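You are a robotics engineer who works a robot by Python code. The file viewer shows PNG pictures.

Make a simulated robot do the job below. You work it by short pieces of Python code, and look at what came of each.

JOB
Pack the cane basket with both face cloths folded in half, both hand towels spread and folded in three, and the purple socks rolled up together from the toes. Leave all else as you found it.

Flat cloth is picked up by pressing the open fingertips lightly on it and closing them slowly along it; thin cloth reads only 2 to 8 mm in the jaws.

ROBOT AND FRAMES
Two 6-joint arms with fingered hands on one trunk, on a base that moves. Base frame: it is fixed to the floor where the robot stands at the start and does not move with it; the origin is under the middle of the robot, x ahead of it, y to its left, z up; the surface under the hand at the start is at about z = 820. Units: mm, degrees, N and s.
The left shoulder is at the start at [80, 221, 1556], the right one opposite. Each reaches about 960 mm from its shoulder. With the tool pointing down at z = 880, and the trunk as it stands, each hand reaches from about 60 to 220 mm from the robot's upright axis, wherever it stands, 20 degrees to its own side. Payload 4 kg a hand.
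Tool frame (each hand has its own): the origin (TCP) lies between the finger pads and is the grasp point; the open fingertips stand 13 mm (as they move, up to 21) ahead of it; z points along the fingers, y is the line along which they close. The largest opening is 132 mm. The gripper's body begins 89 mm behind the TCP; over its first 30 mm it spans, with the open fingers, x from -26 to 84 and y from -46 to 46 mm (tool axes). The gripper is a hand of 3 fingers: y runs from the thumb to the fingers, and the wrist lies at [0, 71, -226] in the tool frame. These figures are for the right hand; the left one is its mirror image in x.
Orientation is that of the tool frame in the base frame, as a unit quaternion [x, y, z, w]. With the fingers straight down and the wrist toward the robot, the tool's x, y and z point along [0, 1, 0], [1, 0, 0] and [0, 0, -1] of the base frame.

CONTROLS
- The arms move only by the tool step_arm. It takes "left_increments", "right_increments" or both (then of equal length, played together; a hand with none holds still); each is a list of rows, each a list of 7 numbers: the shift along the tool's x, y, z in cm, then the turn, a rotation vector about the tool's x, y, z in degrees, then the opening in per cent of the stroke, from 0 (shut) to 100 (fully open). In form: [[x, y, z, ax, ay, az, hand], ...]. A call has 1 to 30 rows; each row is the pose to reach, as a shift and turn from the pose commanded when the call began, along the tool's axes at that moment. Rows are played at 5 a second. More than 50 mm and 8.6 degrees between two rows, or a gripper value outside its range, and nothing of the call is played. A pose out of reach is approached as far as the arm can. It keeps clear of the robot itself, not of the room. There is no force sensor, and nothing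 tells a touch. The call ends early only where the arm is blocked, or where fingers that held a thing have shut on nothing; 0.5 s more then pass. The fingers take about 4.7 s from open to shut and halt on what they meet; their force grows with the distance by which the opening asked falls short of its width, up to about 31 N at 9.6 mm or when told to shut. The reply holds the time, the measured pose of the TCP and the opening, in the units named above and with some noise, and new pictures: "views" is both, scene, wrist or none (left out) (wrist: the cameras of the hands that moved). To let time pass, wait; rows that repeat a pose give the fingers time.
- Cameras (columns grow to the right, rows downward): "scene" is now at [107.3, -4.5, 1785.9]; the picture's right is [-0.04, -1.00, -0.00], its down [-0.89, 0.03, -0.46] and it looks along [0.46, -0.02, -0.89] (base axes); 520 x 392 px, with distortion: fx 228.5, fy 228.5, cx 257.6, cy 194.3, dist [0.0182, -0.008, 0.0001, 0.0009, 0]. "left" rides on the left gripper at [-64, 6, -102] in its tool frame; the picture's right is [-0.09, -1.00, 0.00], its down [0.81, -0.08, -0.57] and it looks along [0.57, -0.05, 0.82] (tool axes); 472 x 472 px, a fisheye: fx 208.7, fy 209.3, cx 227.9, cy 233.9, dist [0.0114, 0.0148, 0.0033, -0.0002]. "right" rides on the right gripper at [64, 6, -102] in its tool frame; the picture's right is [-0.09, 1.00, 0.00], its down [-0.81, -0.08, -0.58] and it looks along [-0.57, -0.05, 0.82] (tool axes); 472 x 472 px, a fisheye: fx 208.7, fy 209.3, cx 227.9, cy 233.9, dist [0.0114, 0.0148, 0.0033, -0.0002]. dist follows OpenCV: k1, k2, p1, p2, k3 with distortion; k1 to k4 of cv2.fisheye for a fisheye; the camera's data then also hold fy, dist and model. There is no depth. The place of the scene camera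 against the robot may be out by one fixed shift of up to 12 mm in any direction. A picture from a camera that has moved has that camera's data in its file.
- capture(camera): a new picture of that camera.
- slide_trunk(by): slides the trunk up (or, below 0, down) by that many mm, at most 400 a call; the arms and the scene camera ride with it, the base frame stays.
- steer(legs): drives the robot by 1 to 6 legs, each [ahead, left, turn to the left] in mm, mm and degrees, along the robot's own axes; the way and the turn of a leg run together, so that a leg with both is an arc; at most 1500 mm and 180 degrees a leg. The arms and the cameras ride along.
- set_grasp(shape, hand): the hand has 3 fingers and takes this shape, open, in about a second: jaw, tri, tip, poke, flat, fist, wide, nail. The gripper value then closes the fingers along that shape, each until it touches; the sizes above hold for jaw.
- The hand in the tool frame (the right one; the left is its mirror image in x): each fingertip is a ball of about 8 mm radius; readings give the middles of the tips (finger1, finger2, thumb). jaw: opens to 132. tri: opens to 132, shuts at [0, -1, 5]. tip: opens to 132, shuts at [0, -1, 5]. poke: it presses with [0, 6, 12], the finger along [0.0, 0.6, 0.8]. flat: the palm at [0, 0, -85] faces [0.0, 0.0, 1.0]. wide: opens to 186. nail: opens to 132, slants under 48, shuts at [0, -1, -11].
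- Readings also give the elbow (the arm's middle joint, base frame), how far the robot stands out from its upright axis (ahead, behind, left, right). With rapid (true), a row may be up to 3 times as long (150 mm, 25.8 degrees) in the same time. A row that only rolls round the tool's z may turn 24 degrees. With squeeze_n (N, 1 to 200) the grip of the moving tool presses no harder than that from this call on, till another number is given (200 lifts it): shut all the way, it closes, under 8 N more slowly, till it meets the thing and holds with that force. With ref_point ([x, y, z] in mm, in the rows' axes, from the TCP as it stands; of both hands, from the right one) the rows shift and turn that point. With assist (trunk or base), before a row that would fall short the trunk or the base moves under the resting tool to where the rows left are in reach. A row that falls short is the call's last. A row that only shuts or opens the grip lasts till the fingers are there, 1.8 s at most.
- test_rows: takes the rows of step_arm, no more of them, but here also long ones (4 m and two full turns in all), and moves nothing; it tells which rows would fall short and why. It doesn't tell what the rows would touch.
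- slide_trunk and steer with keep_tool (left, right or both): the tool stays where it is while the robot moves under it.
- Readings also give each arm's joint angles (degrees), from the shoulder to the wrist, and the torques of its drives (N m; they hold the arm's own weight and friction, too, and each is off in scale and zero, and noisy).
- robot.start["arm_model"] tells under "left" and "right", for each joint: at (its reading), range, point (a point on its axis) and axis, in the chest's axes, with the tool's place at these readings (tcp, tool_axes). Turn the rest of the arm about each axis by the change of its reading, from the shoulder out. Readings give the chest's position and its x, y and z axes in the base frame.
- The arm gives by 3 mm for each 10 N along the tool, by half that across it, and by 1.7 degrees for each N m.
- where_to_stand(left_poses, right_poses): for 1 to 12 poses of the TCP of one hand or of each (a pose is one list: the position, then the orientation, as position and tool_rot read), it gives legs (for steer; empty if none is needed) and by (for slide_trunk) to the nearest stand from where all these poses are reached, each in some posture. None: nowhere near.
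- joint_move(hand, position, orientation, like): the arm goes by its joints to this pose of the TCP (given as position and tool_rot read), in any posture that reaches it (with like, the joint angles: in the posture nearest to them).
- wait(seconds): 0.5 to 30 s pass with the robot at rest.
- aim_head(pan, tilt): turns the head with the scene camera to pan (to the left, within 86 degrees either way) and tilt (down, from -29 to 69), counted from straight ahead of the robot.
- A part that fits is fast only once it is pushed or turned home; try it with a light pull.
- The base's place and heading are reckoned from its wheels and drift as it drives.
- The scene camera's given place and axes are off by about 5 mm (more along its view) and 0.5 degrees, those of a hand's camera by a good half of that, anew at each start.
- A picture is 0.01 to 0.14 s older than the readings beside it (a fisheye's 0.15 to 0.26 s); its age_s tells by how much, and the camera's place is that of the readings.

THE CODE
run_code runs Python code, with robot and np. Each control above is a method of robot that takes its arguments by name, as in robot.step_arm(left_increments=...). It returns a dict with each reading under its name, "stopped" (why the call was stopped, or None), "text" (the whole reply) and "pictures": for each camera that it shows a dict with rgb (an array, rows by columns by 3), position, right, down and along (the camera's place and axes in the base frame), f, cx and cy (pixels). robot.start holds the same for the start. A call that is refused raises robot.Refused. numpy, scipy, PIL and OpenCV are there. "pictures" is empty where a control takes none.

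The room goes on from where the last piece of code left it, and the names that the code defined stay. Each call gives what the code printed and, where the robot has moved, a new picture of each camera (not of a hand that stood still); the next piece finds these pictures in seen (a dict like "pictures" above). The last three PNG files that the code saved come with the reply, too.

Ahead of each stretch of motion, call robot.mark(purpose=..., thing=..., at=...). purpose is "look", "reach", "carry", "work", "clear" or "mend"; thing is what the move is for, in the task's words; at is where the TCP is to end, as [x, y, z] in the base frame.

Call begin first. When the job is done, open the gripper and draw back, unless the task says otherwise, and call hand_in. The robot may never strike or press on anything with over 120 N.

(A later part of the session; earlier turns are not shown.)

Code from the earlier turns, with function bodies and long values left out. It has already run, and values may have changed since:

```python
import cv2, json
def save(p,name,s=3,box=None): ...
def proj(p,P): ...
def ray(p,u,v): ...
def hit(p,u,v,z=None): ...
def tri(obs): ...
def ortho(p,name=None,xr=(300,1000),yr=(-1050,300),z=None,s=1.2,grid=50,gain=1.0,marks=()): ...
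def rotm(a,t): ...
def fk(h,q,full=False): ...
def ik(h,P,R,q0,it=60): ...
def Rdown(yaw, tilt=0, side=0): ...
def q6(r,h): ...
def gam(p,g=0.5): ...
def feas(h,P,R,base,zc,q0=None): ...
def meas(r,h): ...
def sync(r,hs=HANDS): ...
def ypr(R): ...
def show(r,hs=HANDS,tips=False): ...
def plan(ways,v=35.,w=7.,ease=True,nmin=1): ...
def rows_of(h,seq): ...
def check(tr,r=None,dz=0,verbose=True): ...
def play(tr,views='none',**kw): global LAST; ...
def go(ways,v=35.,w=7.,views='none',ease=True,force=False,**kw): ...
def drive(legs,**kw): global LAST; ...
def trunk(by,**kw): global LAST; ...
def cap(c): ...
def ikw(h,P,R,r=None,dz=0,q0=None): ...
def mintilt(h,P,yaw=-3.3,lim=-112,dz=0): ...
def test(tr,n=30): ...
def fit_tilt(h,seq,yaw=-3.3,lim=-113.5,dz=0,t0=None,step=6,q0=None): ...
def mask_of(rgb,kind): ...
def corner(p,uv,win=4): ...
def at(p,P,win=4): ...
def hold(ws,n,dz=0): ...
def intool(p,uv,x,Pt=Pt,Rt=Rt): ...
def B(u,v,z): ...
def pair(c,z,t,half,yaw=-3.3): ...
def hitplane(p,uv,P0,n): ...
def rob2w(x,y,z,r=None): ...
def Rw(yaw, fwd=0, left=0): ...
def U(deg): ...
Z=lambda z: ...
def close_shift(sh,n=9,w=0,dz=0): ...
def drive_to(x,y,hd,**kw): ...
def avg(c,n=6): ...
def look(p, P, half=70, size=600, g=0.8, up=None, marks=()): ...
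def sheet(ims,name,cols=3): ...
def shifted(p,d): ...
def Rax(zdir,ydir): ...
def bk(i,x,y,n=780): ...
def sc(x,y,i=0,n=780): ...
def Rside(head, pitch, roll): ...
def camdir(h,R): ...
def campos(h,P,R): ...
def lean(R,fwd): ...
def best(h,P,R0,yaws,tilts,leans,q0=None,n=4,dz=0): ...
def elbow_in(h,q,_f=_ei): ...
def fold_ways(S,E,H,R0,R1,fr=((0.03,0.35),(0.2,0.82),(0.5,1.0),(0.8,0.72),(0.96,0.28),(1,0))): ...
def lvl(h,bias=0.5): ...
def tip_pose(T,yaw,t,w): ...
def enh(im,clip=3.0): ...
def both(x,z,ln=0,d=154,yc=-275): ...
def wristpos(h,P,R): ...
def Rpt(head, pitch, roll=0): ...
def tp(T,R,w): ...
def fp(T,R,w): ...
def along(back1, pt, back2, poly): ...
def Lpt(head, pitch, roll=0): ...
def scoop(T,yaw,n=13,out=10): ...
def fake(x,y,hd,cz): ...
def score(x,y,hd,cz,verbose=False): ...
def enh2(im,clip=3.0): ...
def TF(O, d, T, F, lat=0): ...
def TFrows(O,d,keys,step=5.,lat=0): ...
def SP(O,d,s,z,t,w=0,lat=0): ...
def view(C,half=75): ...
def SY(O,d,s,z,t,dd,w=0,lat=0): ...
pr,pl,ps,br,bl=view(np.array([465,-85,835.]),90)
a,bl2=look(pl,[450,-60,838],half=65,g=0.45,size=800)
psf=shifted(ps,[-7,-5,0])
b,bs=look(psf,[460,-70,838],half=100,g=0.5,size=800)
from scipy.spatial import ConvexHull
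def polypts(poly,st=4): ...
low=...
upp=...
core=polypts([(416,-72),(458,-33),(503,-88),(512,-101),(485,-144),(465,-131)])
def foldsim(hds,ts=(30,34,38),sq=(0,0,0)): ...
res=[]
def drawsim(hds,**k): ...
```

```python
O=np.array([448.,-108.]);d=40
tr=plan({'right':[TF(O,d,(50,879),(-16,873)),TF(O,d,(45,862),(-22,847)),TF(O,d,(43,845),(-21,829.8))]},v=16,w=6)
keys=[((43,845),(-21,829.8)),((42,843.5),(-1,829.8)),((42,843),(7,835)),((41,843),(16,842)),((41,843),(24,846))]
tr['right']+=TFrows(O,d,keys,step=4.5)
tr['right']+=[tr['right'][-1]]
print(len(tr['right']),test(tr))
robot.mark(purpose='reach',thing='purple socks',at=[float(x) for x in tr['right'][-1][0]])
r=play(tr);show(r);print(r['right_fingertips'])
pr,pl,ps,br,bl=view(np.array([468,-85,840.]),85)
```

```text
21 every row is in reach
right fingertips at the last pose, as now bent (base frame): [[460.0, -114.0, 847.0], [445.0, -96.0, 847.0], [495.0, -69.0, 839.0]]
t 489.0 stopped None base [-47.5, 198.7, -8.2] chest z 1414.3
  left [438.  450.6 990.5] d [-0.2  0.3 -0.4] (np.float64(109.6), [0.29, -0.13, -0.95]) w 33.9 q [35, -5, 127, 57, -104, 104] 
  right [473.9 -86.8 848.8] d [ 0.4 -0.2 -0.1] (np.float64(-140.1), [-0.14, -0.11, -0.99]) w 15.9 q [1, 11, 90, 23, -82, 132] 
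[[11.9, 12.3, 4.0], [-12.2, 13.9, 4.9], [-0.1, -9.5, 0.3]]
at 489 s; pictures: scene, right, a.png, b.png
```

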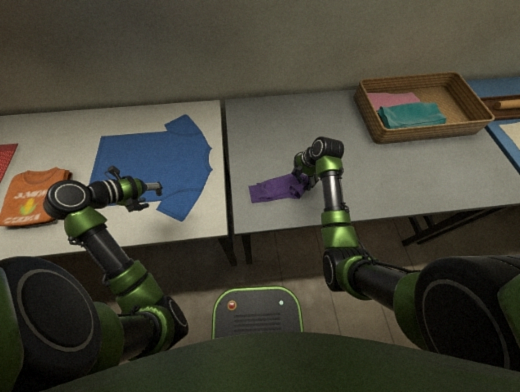

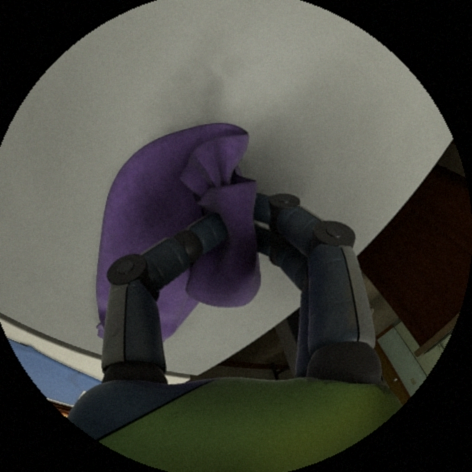

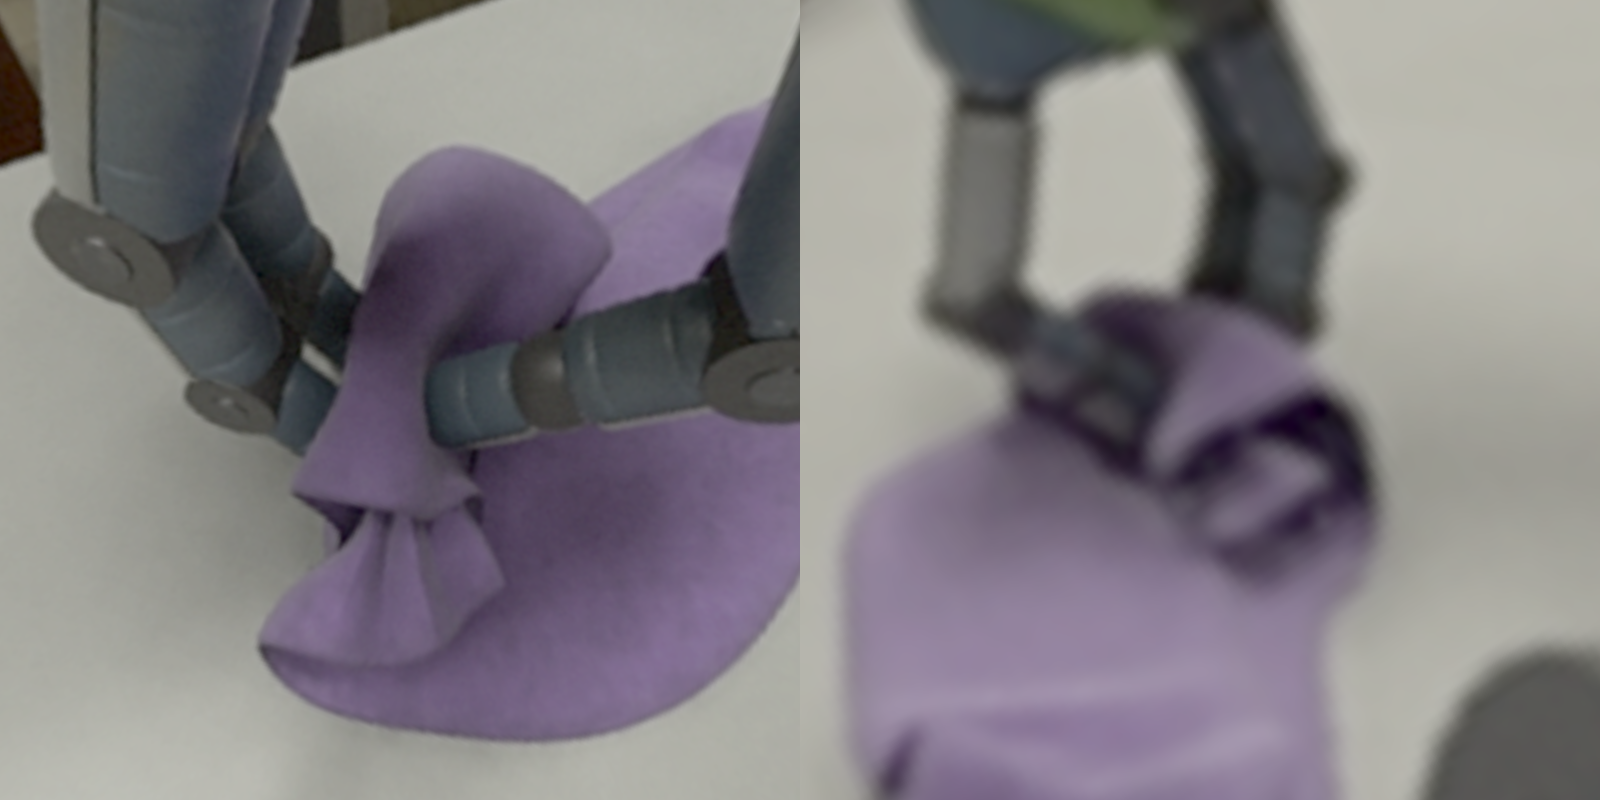

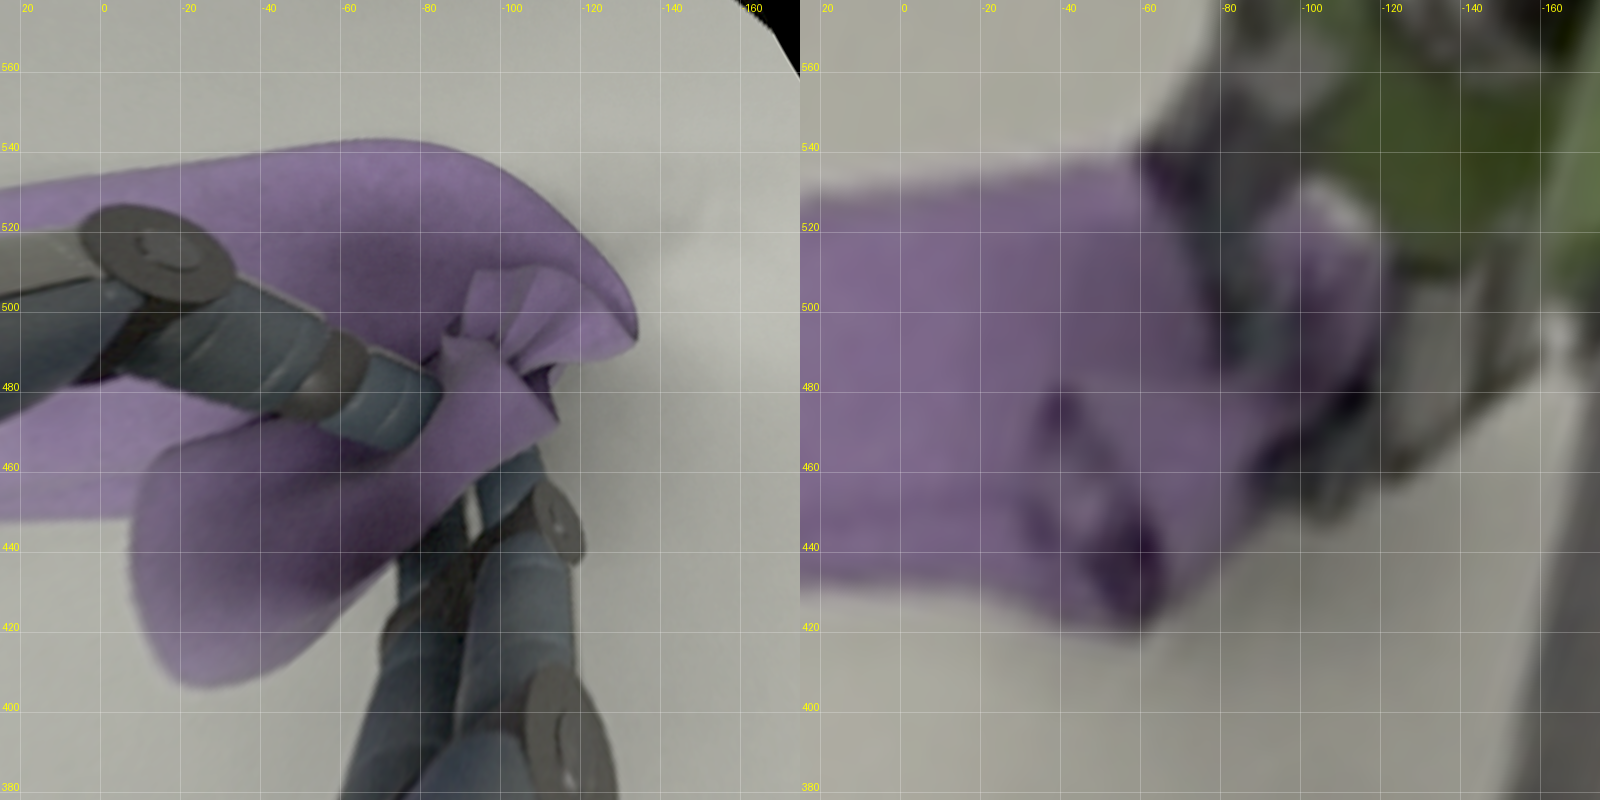

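```python
def PW(x,y,z,t,dd,w=0): return (np.array([x,y,z],float),Rdown(dd-180,t),w)
ways=[PW(478,-81,869,-20,44),PW(487,-62,882,-31,56),PW(495,-38,873,-42,70),PW(497,-27,858,-46,76)]
tr=plan({'right':ways},v=11,w=5)
print(len(tr['right']),test(tr))
robot.mark(purpose='work',thing='purple socks',at=[497,-27,858])
r=play(tr);show(r);print(r['right_fingertips'])
pr,pl,ps,br,bl=view(np.array([490,-30,840.]),90)
```

```text
13 every row is in reach
right fingertips at the last pose, as now bent (base frame): [[506.0, -42.0, 864.0], [483.0, -38.0, 864.0], [499.0, -21.0, 851.0]]
t 492.7 stopped None base [-47.5, 198.7, -8.2] chest z 1414.3
  left [438.3 451.  990.2] d [ 0.1  0.7 -0.7] (np.float64(109.6), [0.29, -0.13, -0.95]) w 33.9 q [35, -5, 127, 57, -104, 104] 
  right [497.7 -27.3 857.3] d [ 0.7 -0.3 -0.7] (np.float64(-104.1), [-0.18, -0.7, -0.7]) w 14.8 q [-21, 24, 68, -5, -95, 116] 
[[11.9, 12.3, 4.0], [-12.2, 13.9, 4.9], [-0.2, -8.2, -1.0]]
at 493 s; pictures: scene, right, a.png, b.png
```

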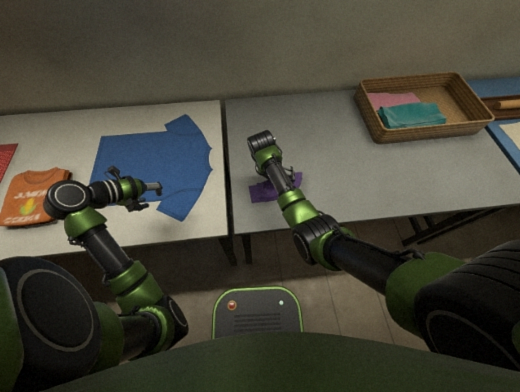

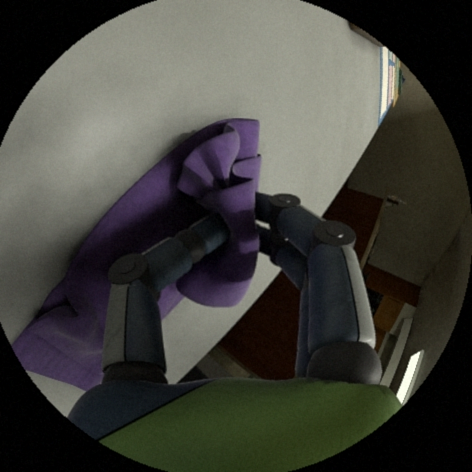

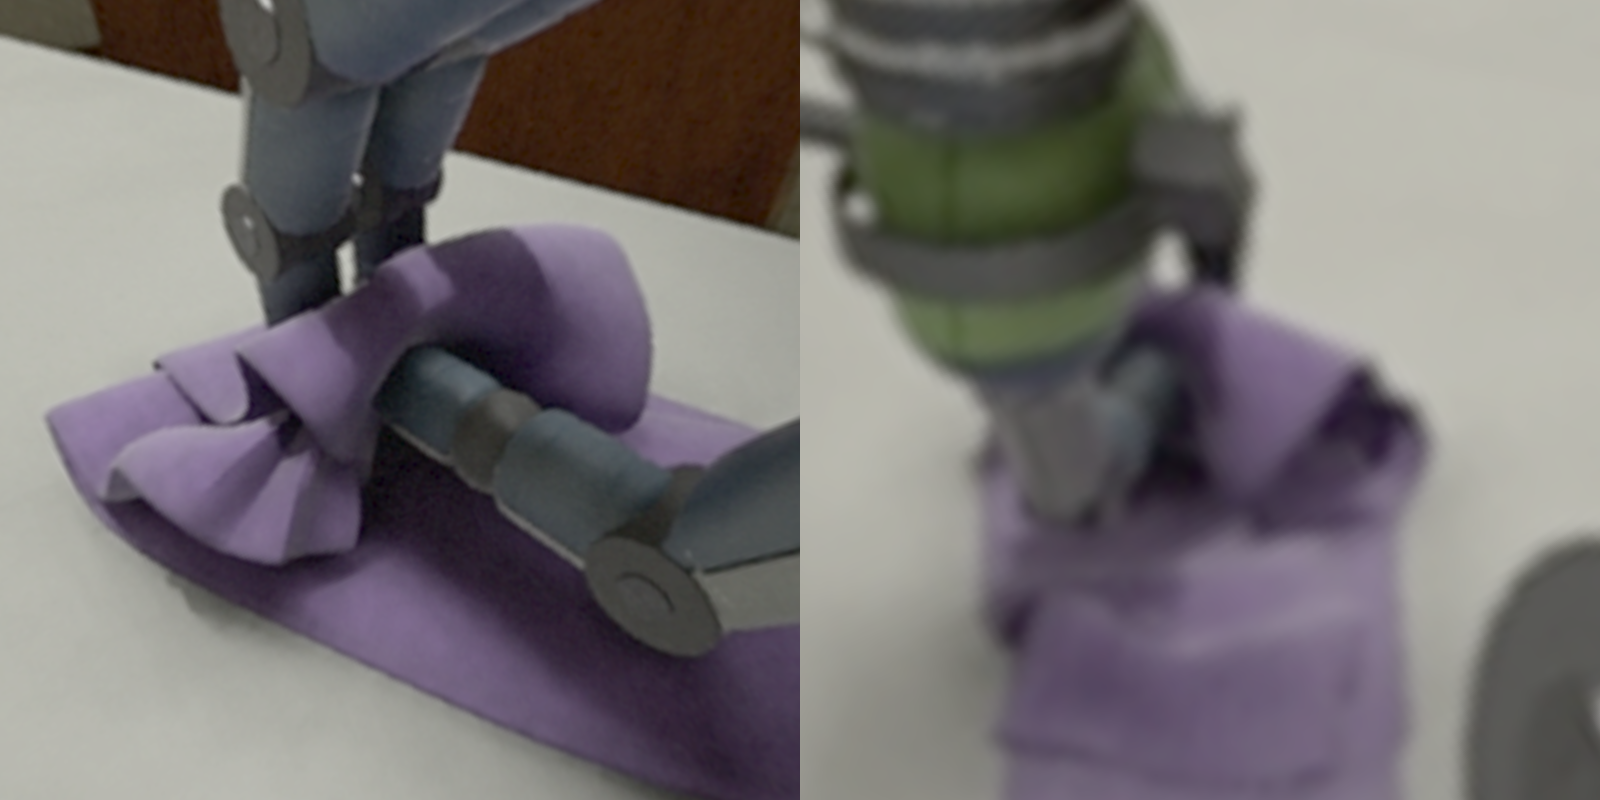

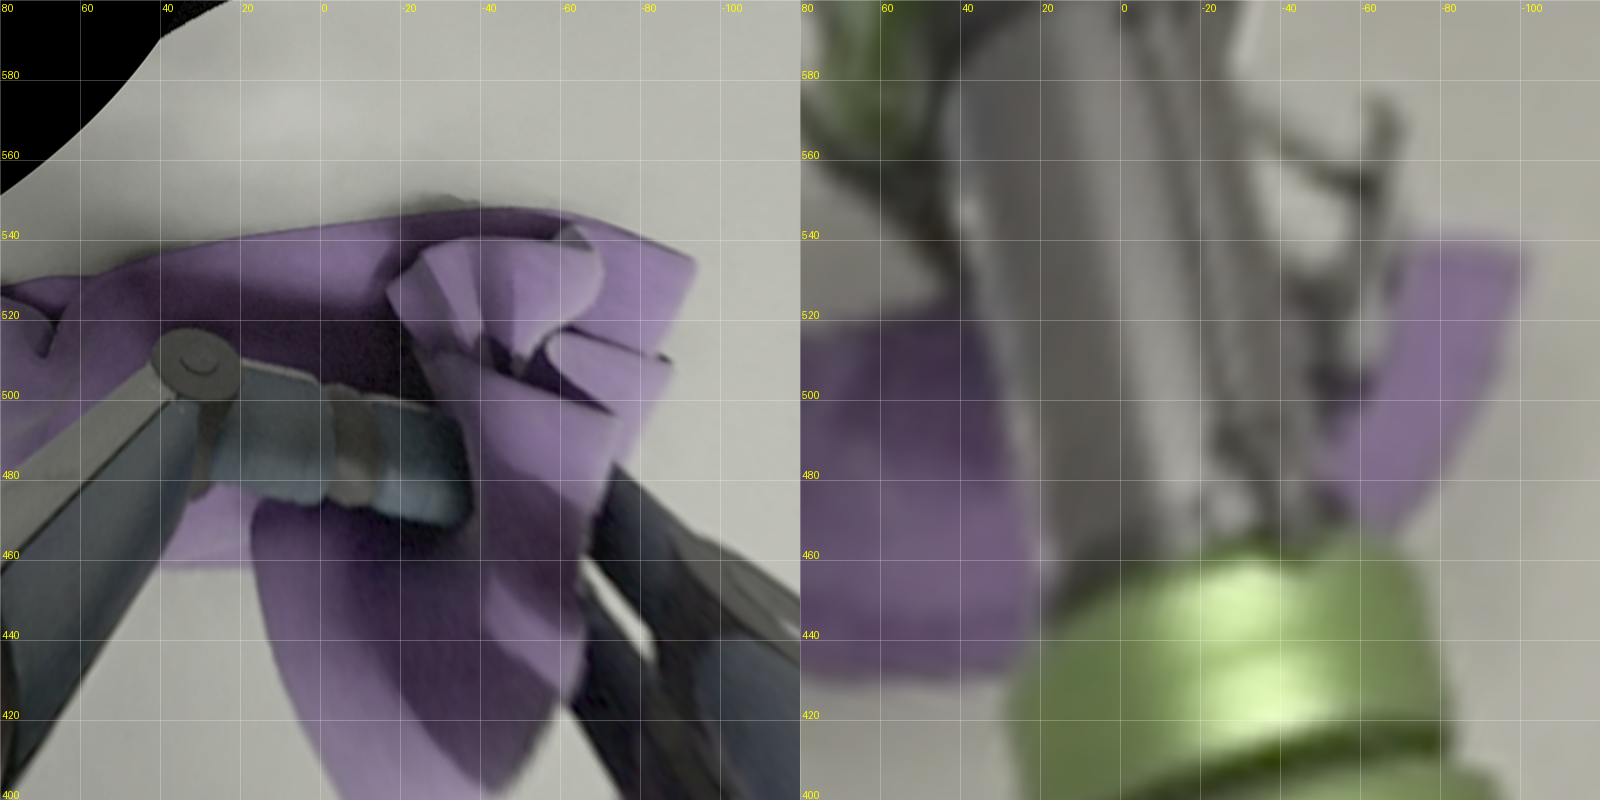

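```python
ways=[PW(494,-37,872,-52,70),PW(486,-62,872,-55,59),PW(483,-70,860,-51,56),PW(486,-61,852.5,-46,60),PW(494,-37,852,-46,72)]
tr=plan({'right':ways},v=9,w=5)
print(len(tr['right']),test(tr))
robot.mark(purpose='work',thing='purple socks',at=[494,-37,852])
r=play(tr);show(r);print(r['right_fingertips'])
pr,pl,ps,br,bl=view(np.array([488,-40,840.]),90)
```

```text
13 every row is in reach
right fingertips at the last pose, as now bent (base frame): [[502.0, -53.0, 858.0], [479.0, -46.0, 858.0], [496.0, -32.0, 847.0]]
t 496.0 stopped None base [-47.5, 198.7, -8.2] chest z 1414.3
  left [438.3 450.9 990.2] d [ 0.1  0.6 -0.7] (np.float64(109.6), [0.29, -0.13, -0.95]) w 33.9 q [35, -5, 127, 57, -104, 104] 
  right [494.6 -37.8 851.7] d [ 0.6 -0.8 -0.3] (np.float64(-108.0), [-0.23, -0.68, -0.69]) w 15.0 q [-19, 25, 66, -5, -94, 119] 
[[12.2, 12.2, 5.2], [-12.2, 13.9, 4.9], [0.1, -7.1, -1.1]]
at 496 s; pictures: scene, right, a.png, b.png
```

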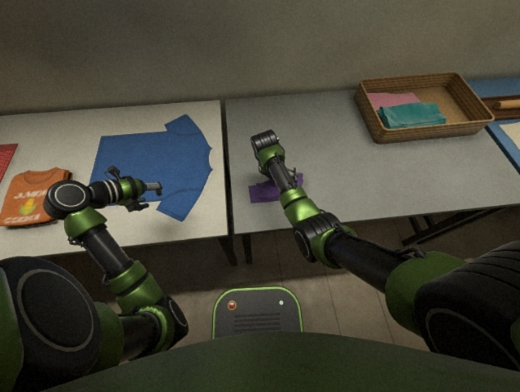

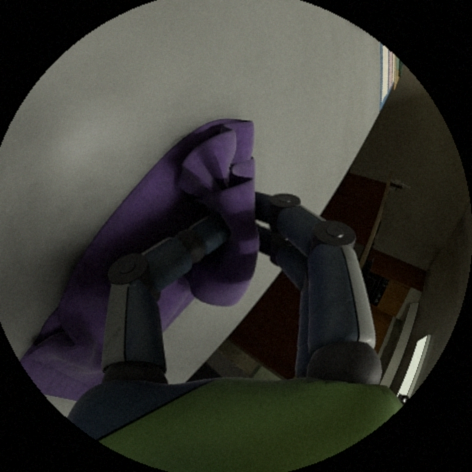

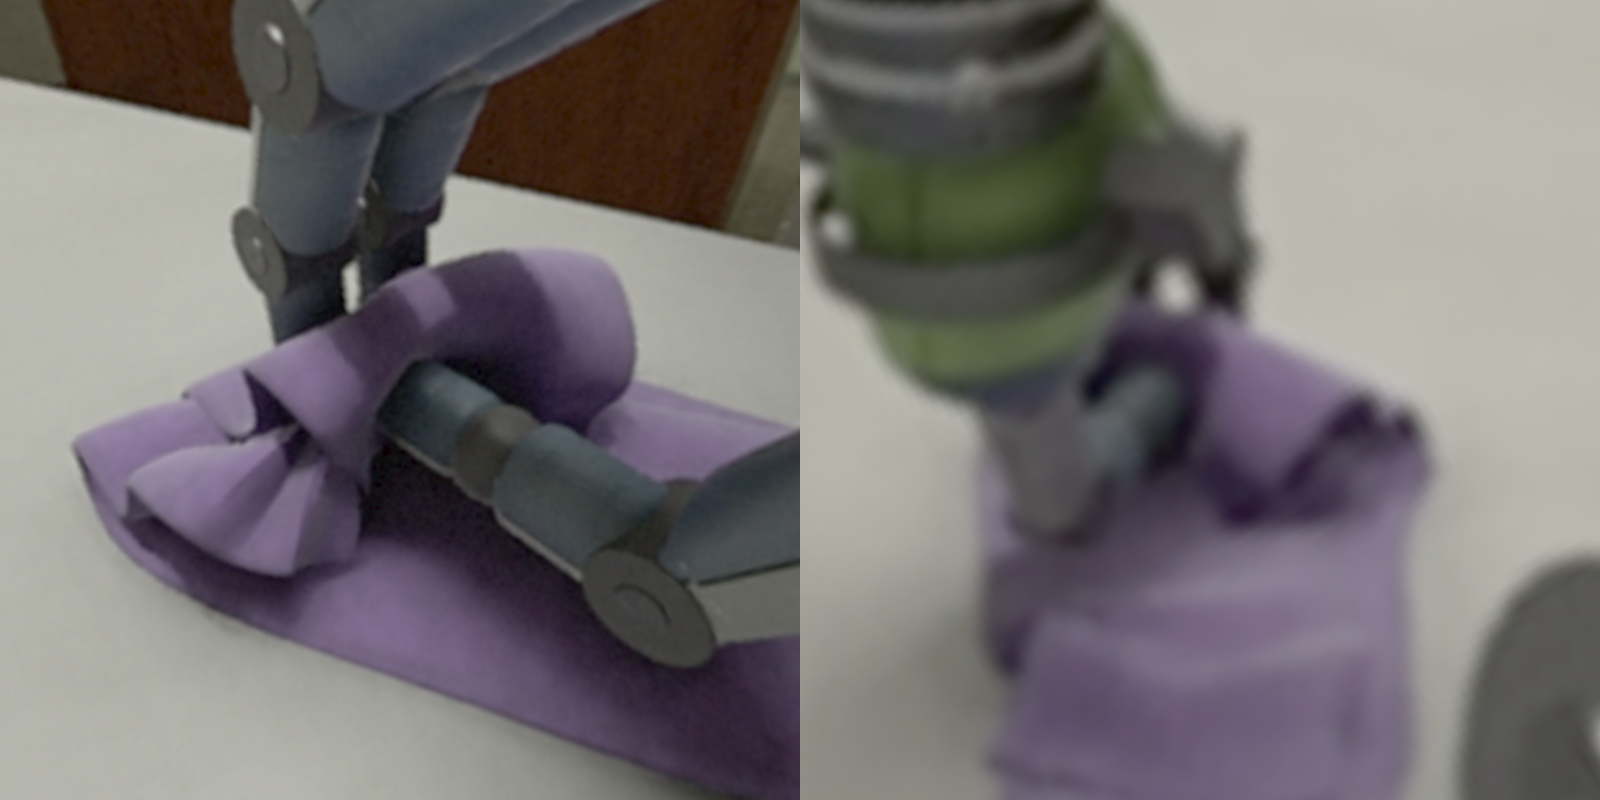

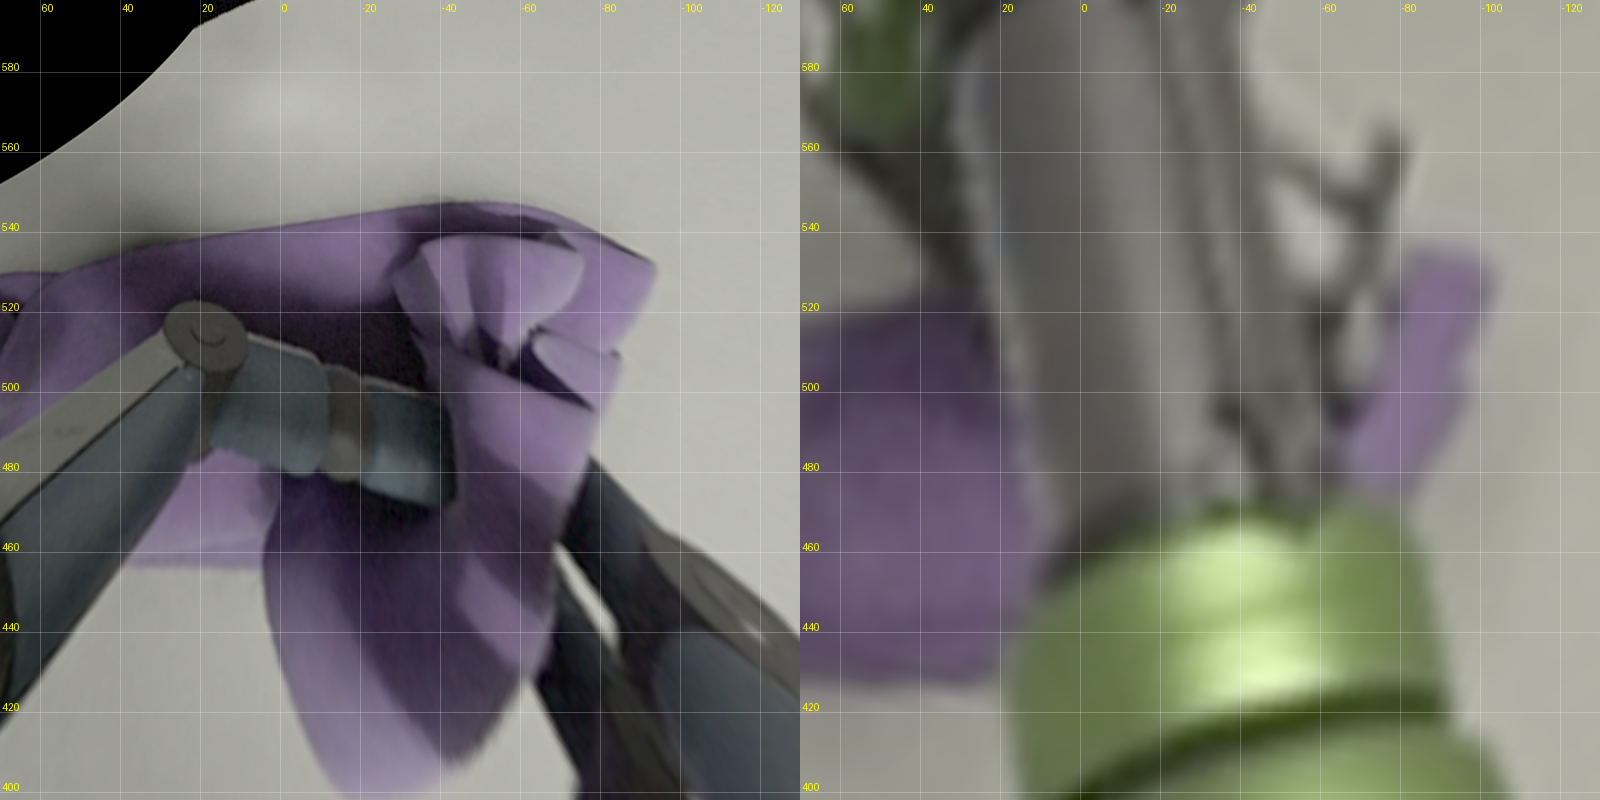

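```python
O=np.array([494.,-37.]);d=72
keys=[((2.8,842.6),(-9.3,855.2)),((24,843),(-3,858)),((52,844),(11,856)),((64,848),(23,851)),((70,859),(26,859)),((72,884),(18,888))]
rows=TFrows(O,d,keys,step=5.)
tr={'right':rows};print(len(rows),test(tr))
robot.mark(purpose='work',thing='purple socks',at=[float(x) for x in rows[-1][0]])
r=play(tr);show(r)
pr,pl,ps,br,bl=view(np.array([490,-35,838.]),90)
```

```text
24 every row is in reach
right fingertips at the last pose, as now bent (base frame): [[516.0, -11.0, 886.0], [493.0, -4.0, 886.0], [511.0, 12.0, 891.0]]
t 501.4 stopped None base [-47.5, 198.7, -8.2] chest z 1414.3
  left [438.3 450.7 990.2] d [ 0.1  0.4 -0.7] (np.float64(109.6), [0.29, -0.13, -0.95]) w 33.9 q [35, -5, 127, 57, -104, 104] 
  right [508.2   5.  889.6] d [ 0.2 -1.1 -0.9] (np.float64(-108.0), [-0.02, -0.07, -1.0]) w 34.7 q [-7, 17, 88, 34, -93, 112]
at 501 s; pictures: scene, right, a.png, b.png
```

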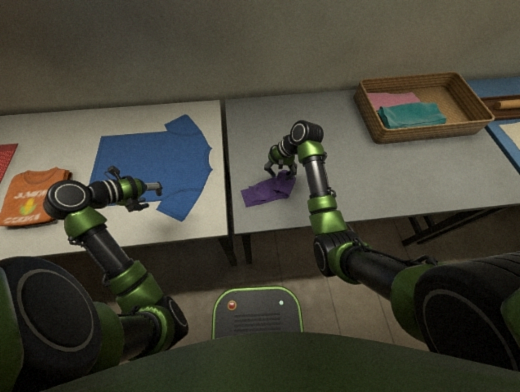

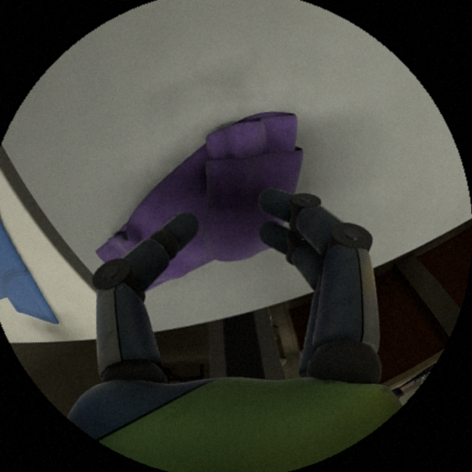

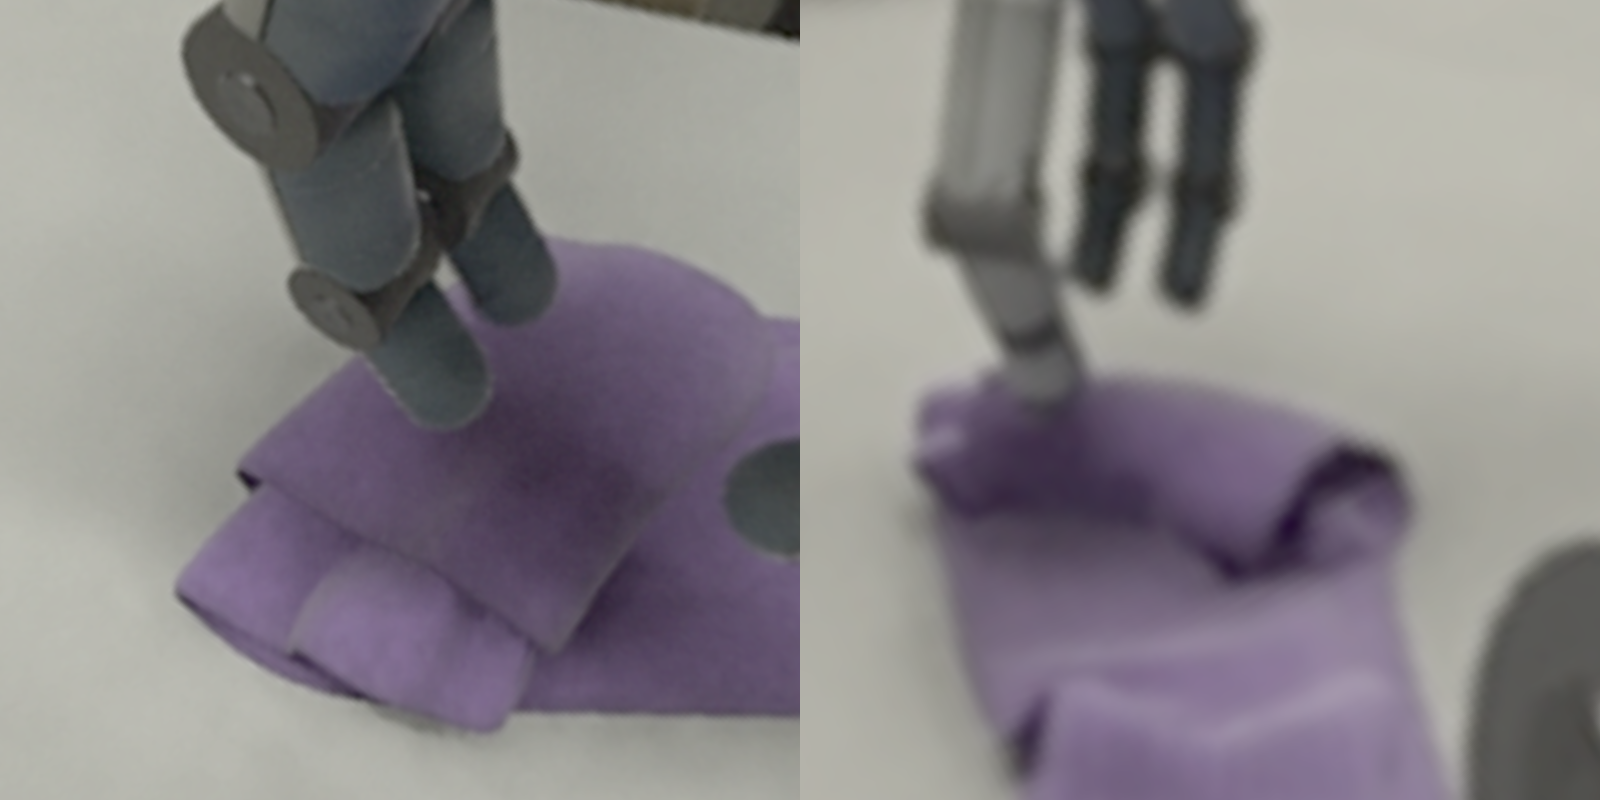

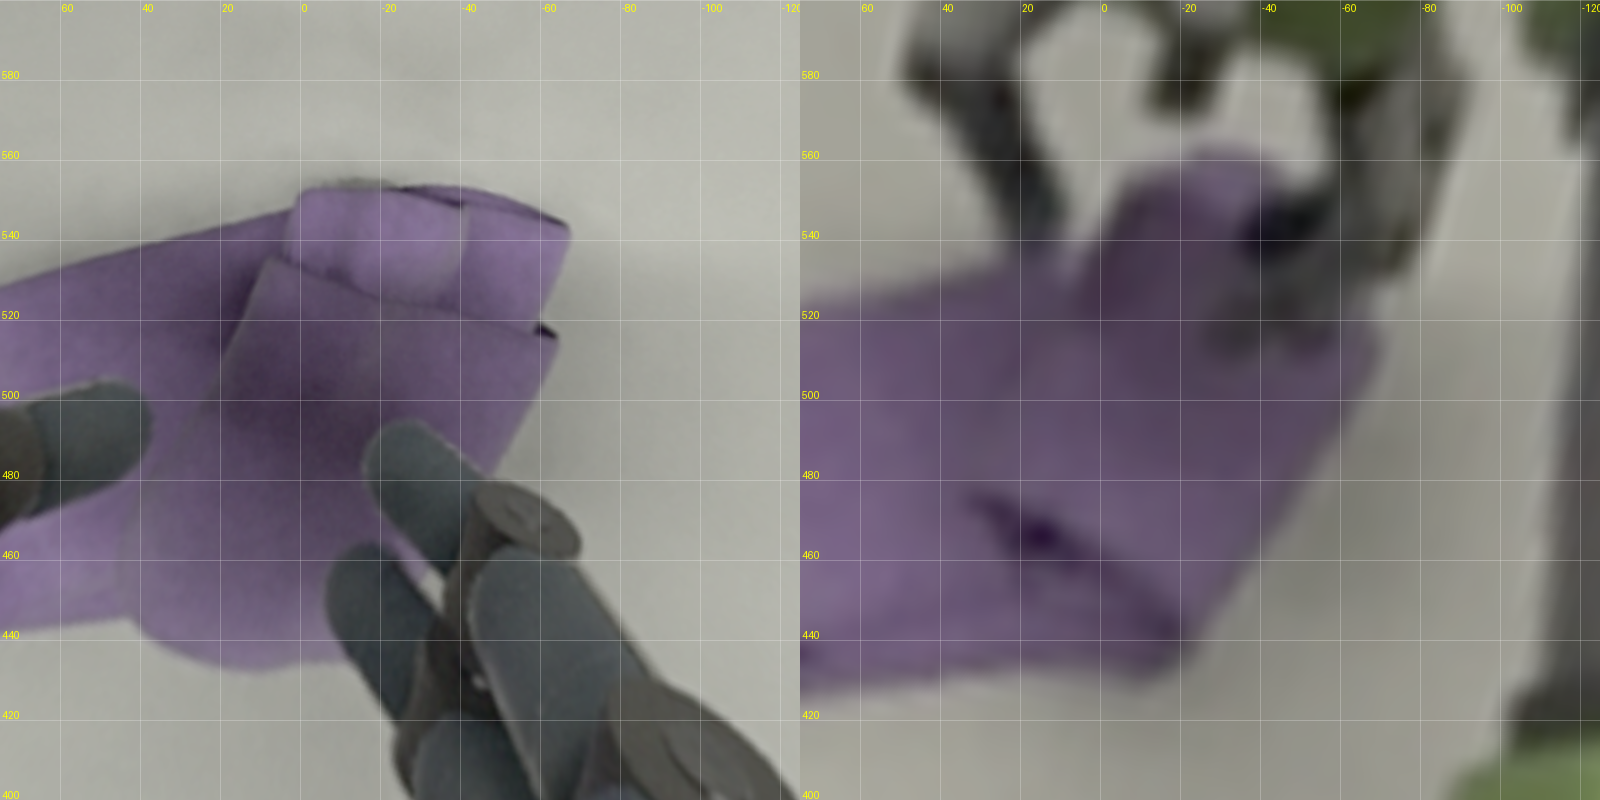

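```python
psf=shifted(ps,[-7,-5,0])
ortho(dict(psf,rgb=gam(psf,0.55)),'b.png',xr=(370,590),yr=(-100,240),z=826,s=4,grid=20)
a,bl2=look(pl,[480,10,838],half=75,g=0.42,size=800)
b,bs=look(psf,[480,20,838],half=130,g=0.45,size=800)
sheet([a,b],'a.png',2)
print(pr['position'])
for nm,uv in dict(lead_out=(557,652),trail_out=(238,470),lead_in=(497,728),trail_in=(178,593),lead_mid=(665,490),lead_left=(772,340),left_top=(620,245),trail_mid=(360,355)).items():
    print(nm,[np.round(hit(*br(*uv),z=z)[:2]).tolist() for z in (830,840,850,860)])
```

```text
[570.3 -13.5 992. ]
lead_out [[534.0, 10.0], [536.0, 8.0], [538.0, 7.0], [540.0, 5.0]]
trail_out [[513.0, -67.0], [516.0, -63.0], [520.0, -60.0], [523.0, -57.0]]
lead_in [[551.0, 1.0], [552.0, -0.0], [553.0, -1.0], [554.0, -2.0]]
trail_in [[542.0, -69.0], [544.0, -66.0], [546.0, -62.0], [547.0, -59.0]]
lead_mid [[493.0, 27.0], [497.0, 25.0], [502.0, 22.0], [507.0, 20.0]]
lead_left [[446.0, 49.0], [454.0, 45.0], [461.0, 41.0], [469.0, 37.0]]
left_top [[426.0, 8.0], [435.0, 7.0], [444.0, 6.0], [452.0, 4.0]]
trail_mid [[476.0, -49.0], [482.0, -46.0], [488.0, -44.0], [494.0, -42.0]]
at 501 s; pictures: b.png, a.png
```

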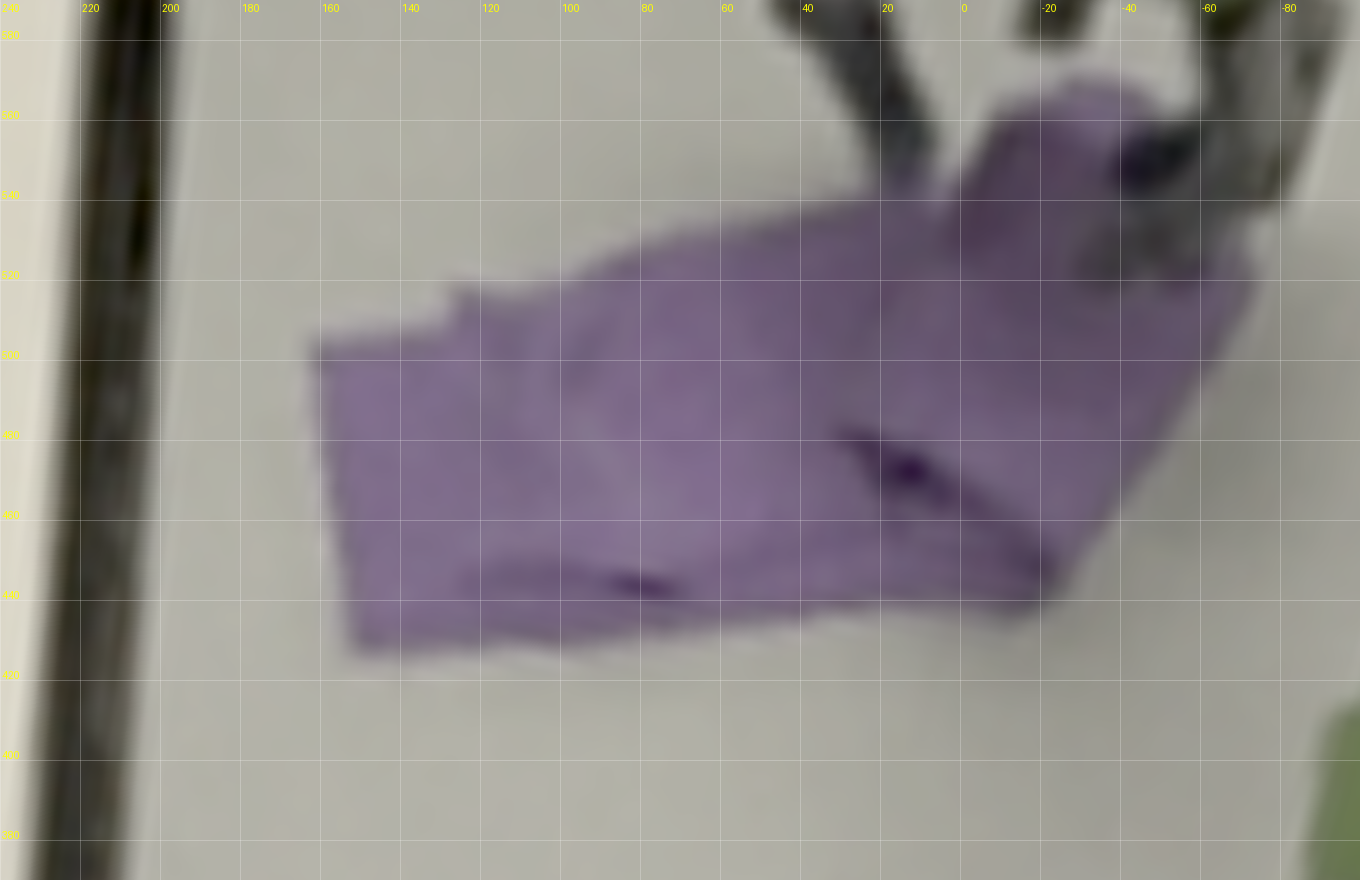

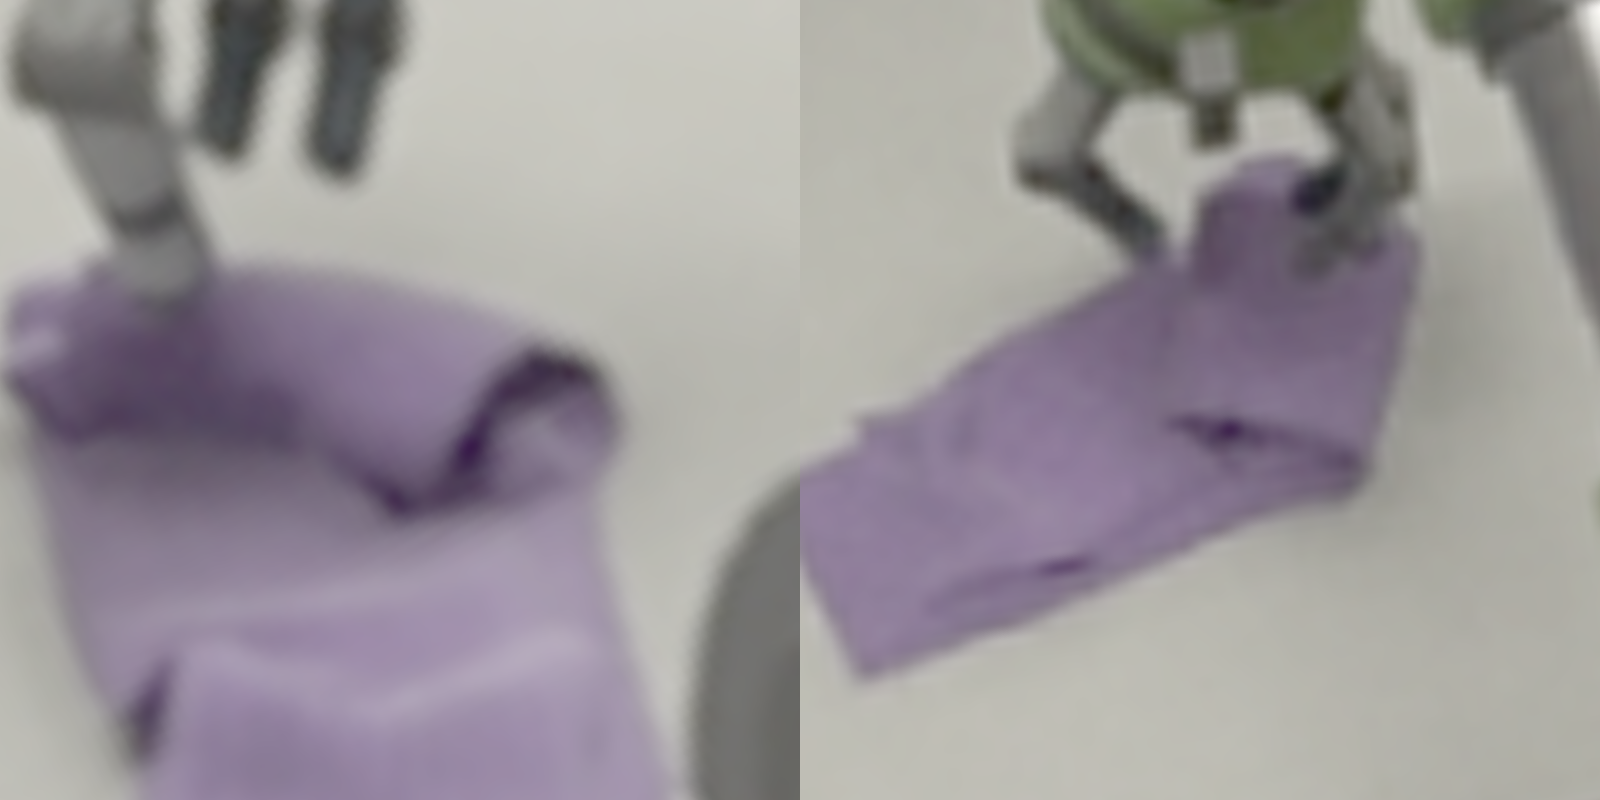

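```python
O=np.array([487.,-49.]);d=63
tr=plan({'right':[TF(O,d,(42,882),(-14,876)),TF(O,d,(31,864),(-22,848)),TF(O,d,(28,847),(-21,829.8))]},v=16,w=6)
keys=[((28,847),(-21,829.8)),((28,845),(-4,829.8)),((28,844.5),(3,835)),((28,844.5),(8.5,842)),((28,844.5),(11,847.5))]
tr['right']+=TFrows(O,d,keys,step=4.5)
tr['right']+=[tr['right'][-1]]
print(len(tr['right']),test(tr))
robot.mark(purpose='reach',thing='purple socks',at=[float(x) for x in tr['right'][-1][0]])
r=play(tr);show(r);print(r['right_fingertips'])
pr,pl,ps,br,bl=view(np.array([495,-15,842.]),85)
```

```text
20 every row is in reach
right fingertips at the last pose, as now bent (base frame): [[495.0, -61.0, 849.0], [474.0, -50.0, 849.0], [508.0, -8.0, 841.0]]
t 505.7 stopped None base [-47.5, 198.7, -8.2] chest z 1414.3
  left [438.4 450.8 990.2] d [ 0.2  0.5 -0.7] (np.float64(109.6), [0.29, -0.13, -0.95]) w 33.9 q [35, -5, 127, 57, -104, 104] 
  right [496.3 -32.1 850. ] d [ 0.1 -1.2 -0.4] (np.float64(-117.1), [-0.08, -0.15, -0.98]) w 13.1 q [-5, 15, 85, 27, -87, 116] 
[[13.0, 10.1, 4.2], [-12.2, 10.1, 4.4], [-0.3, -8.3, 0.0]]
at 506 s; pictures: scene, right, a.png, b.png
```

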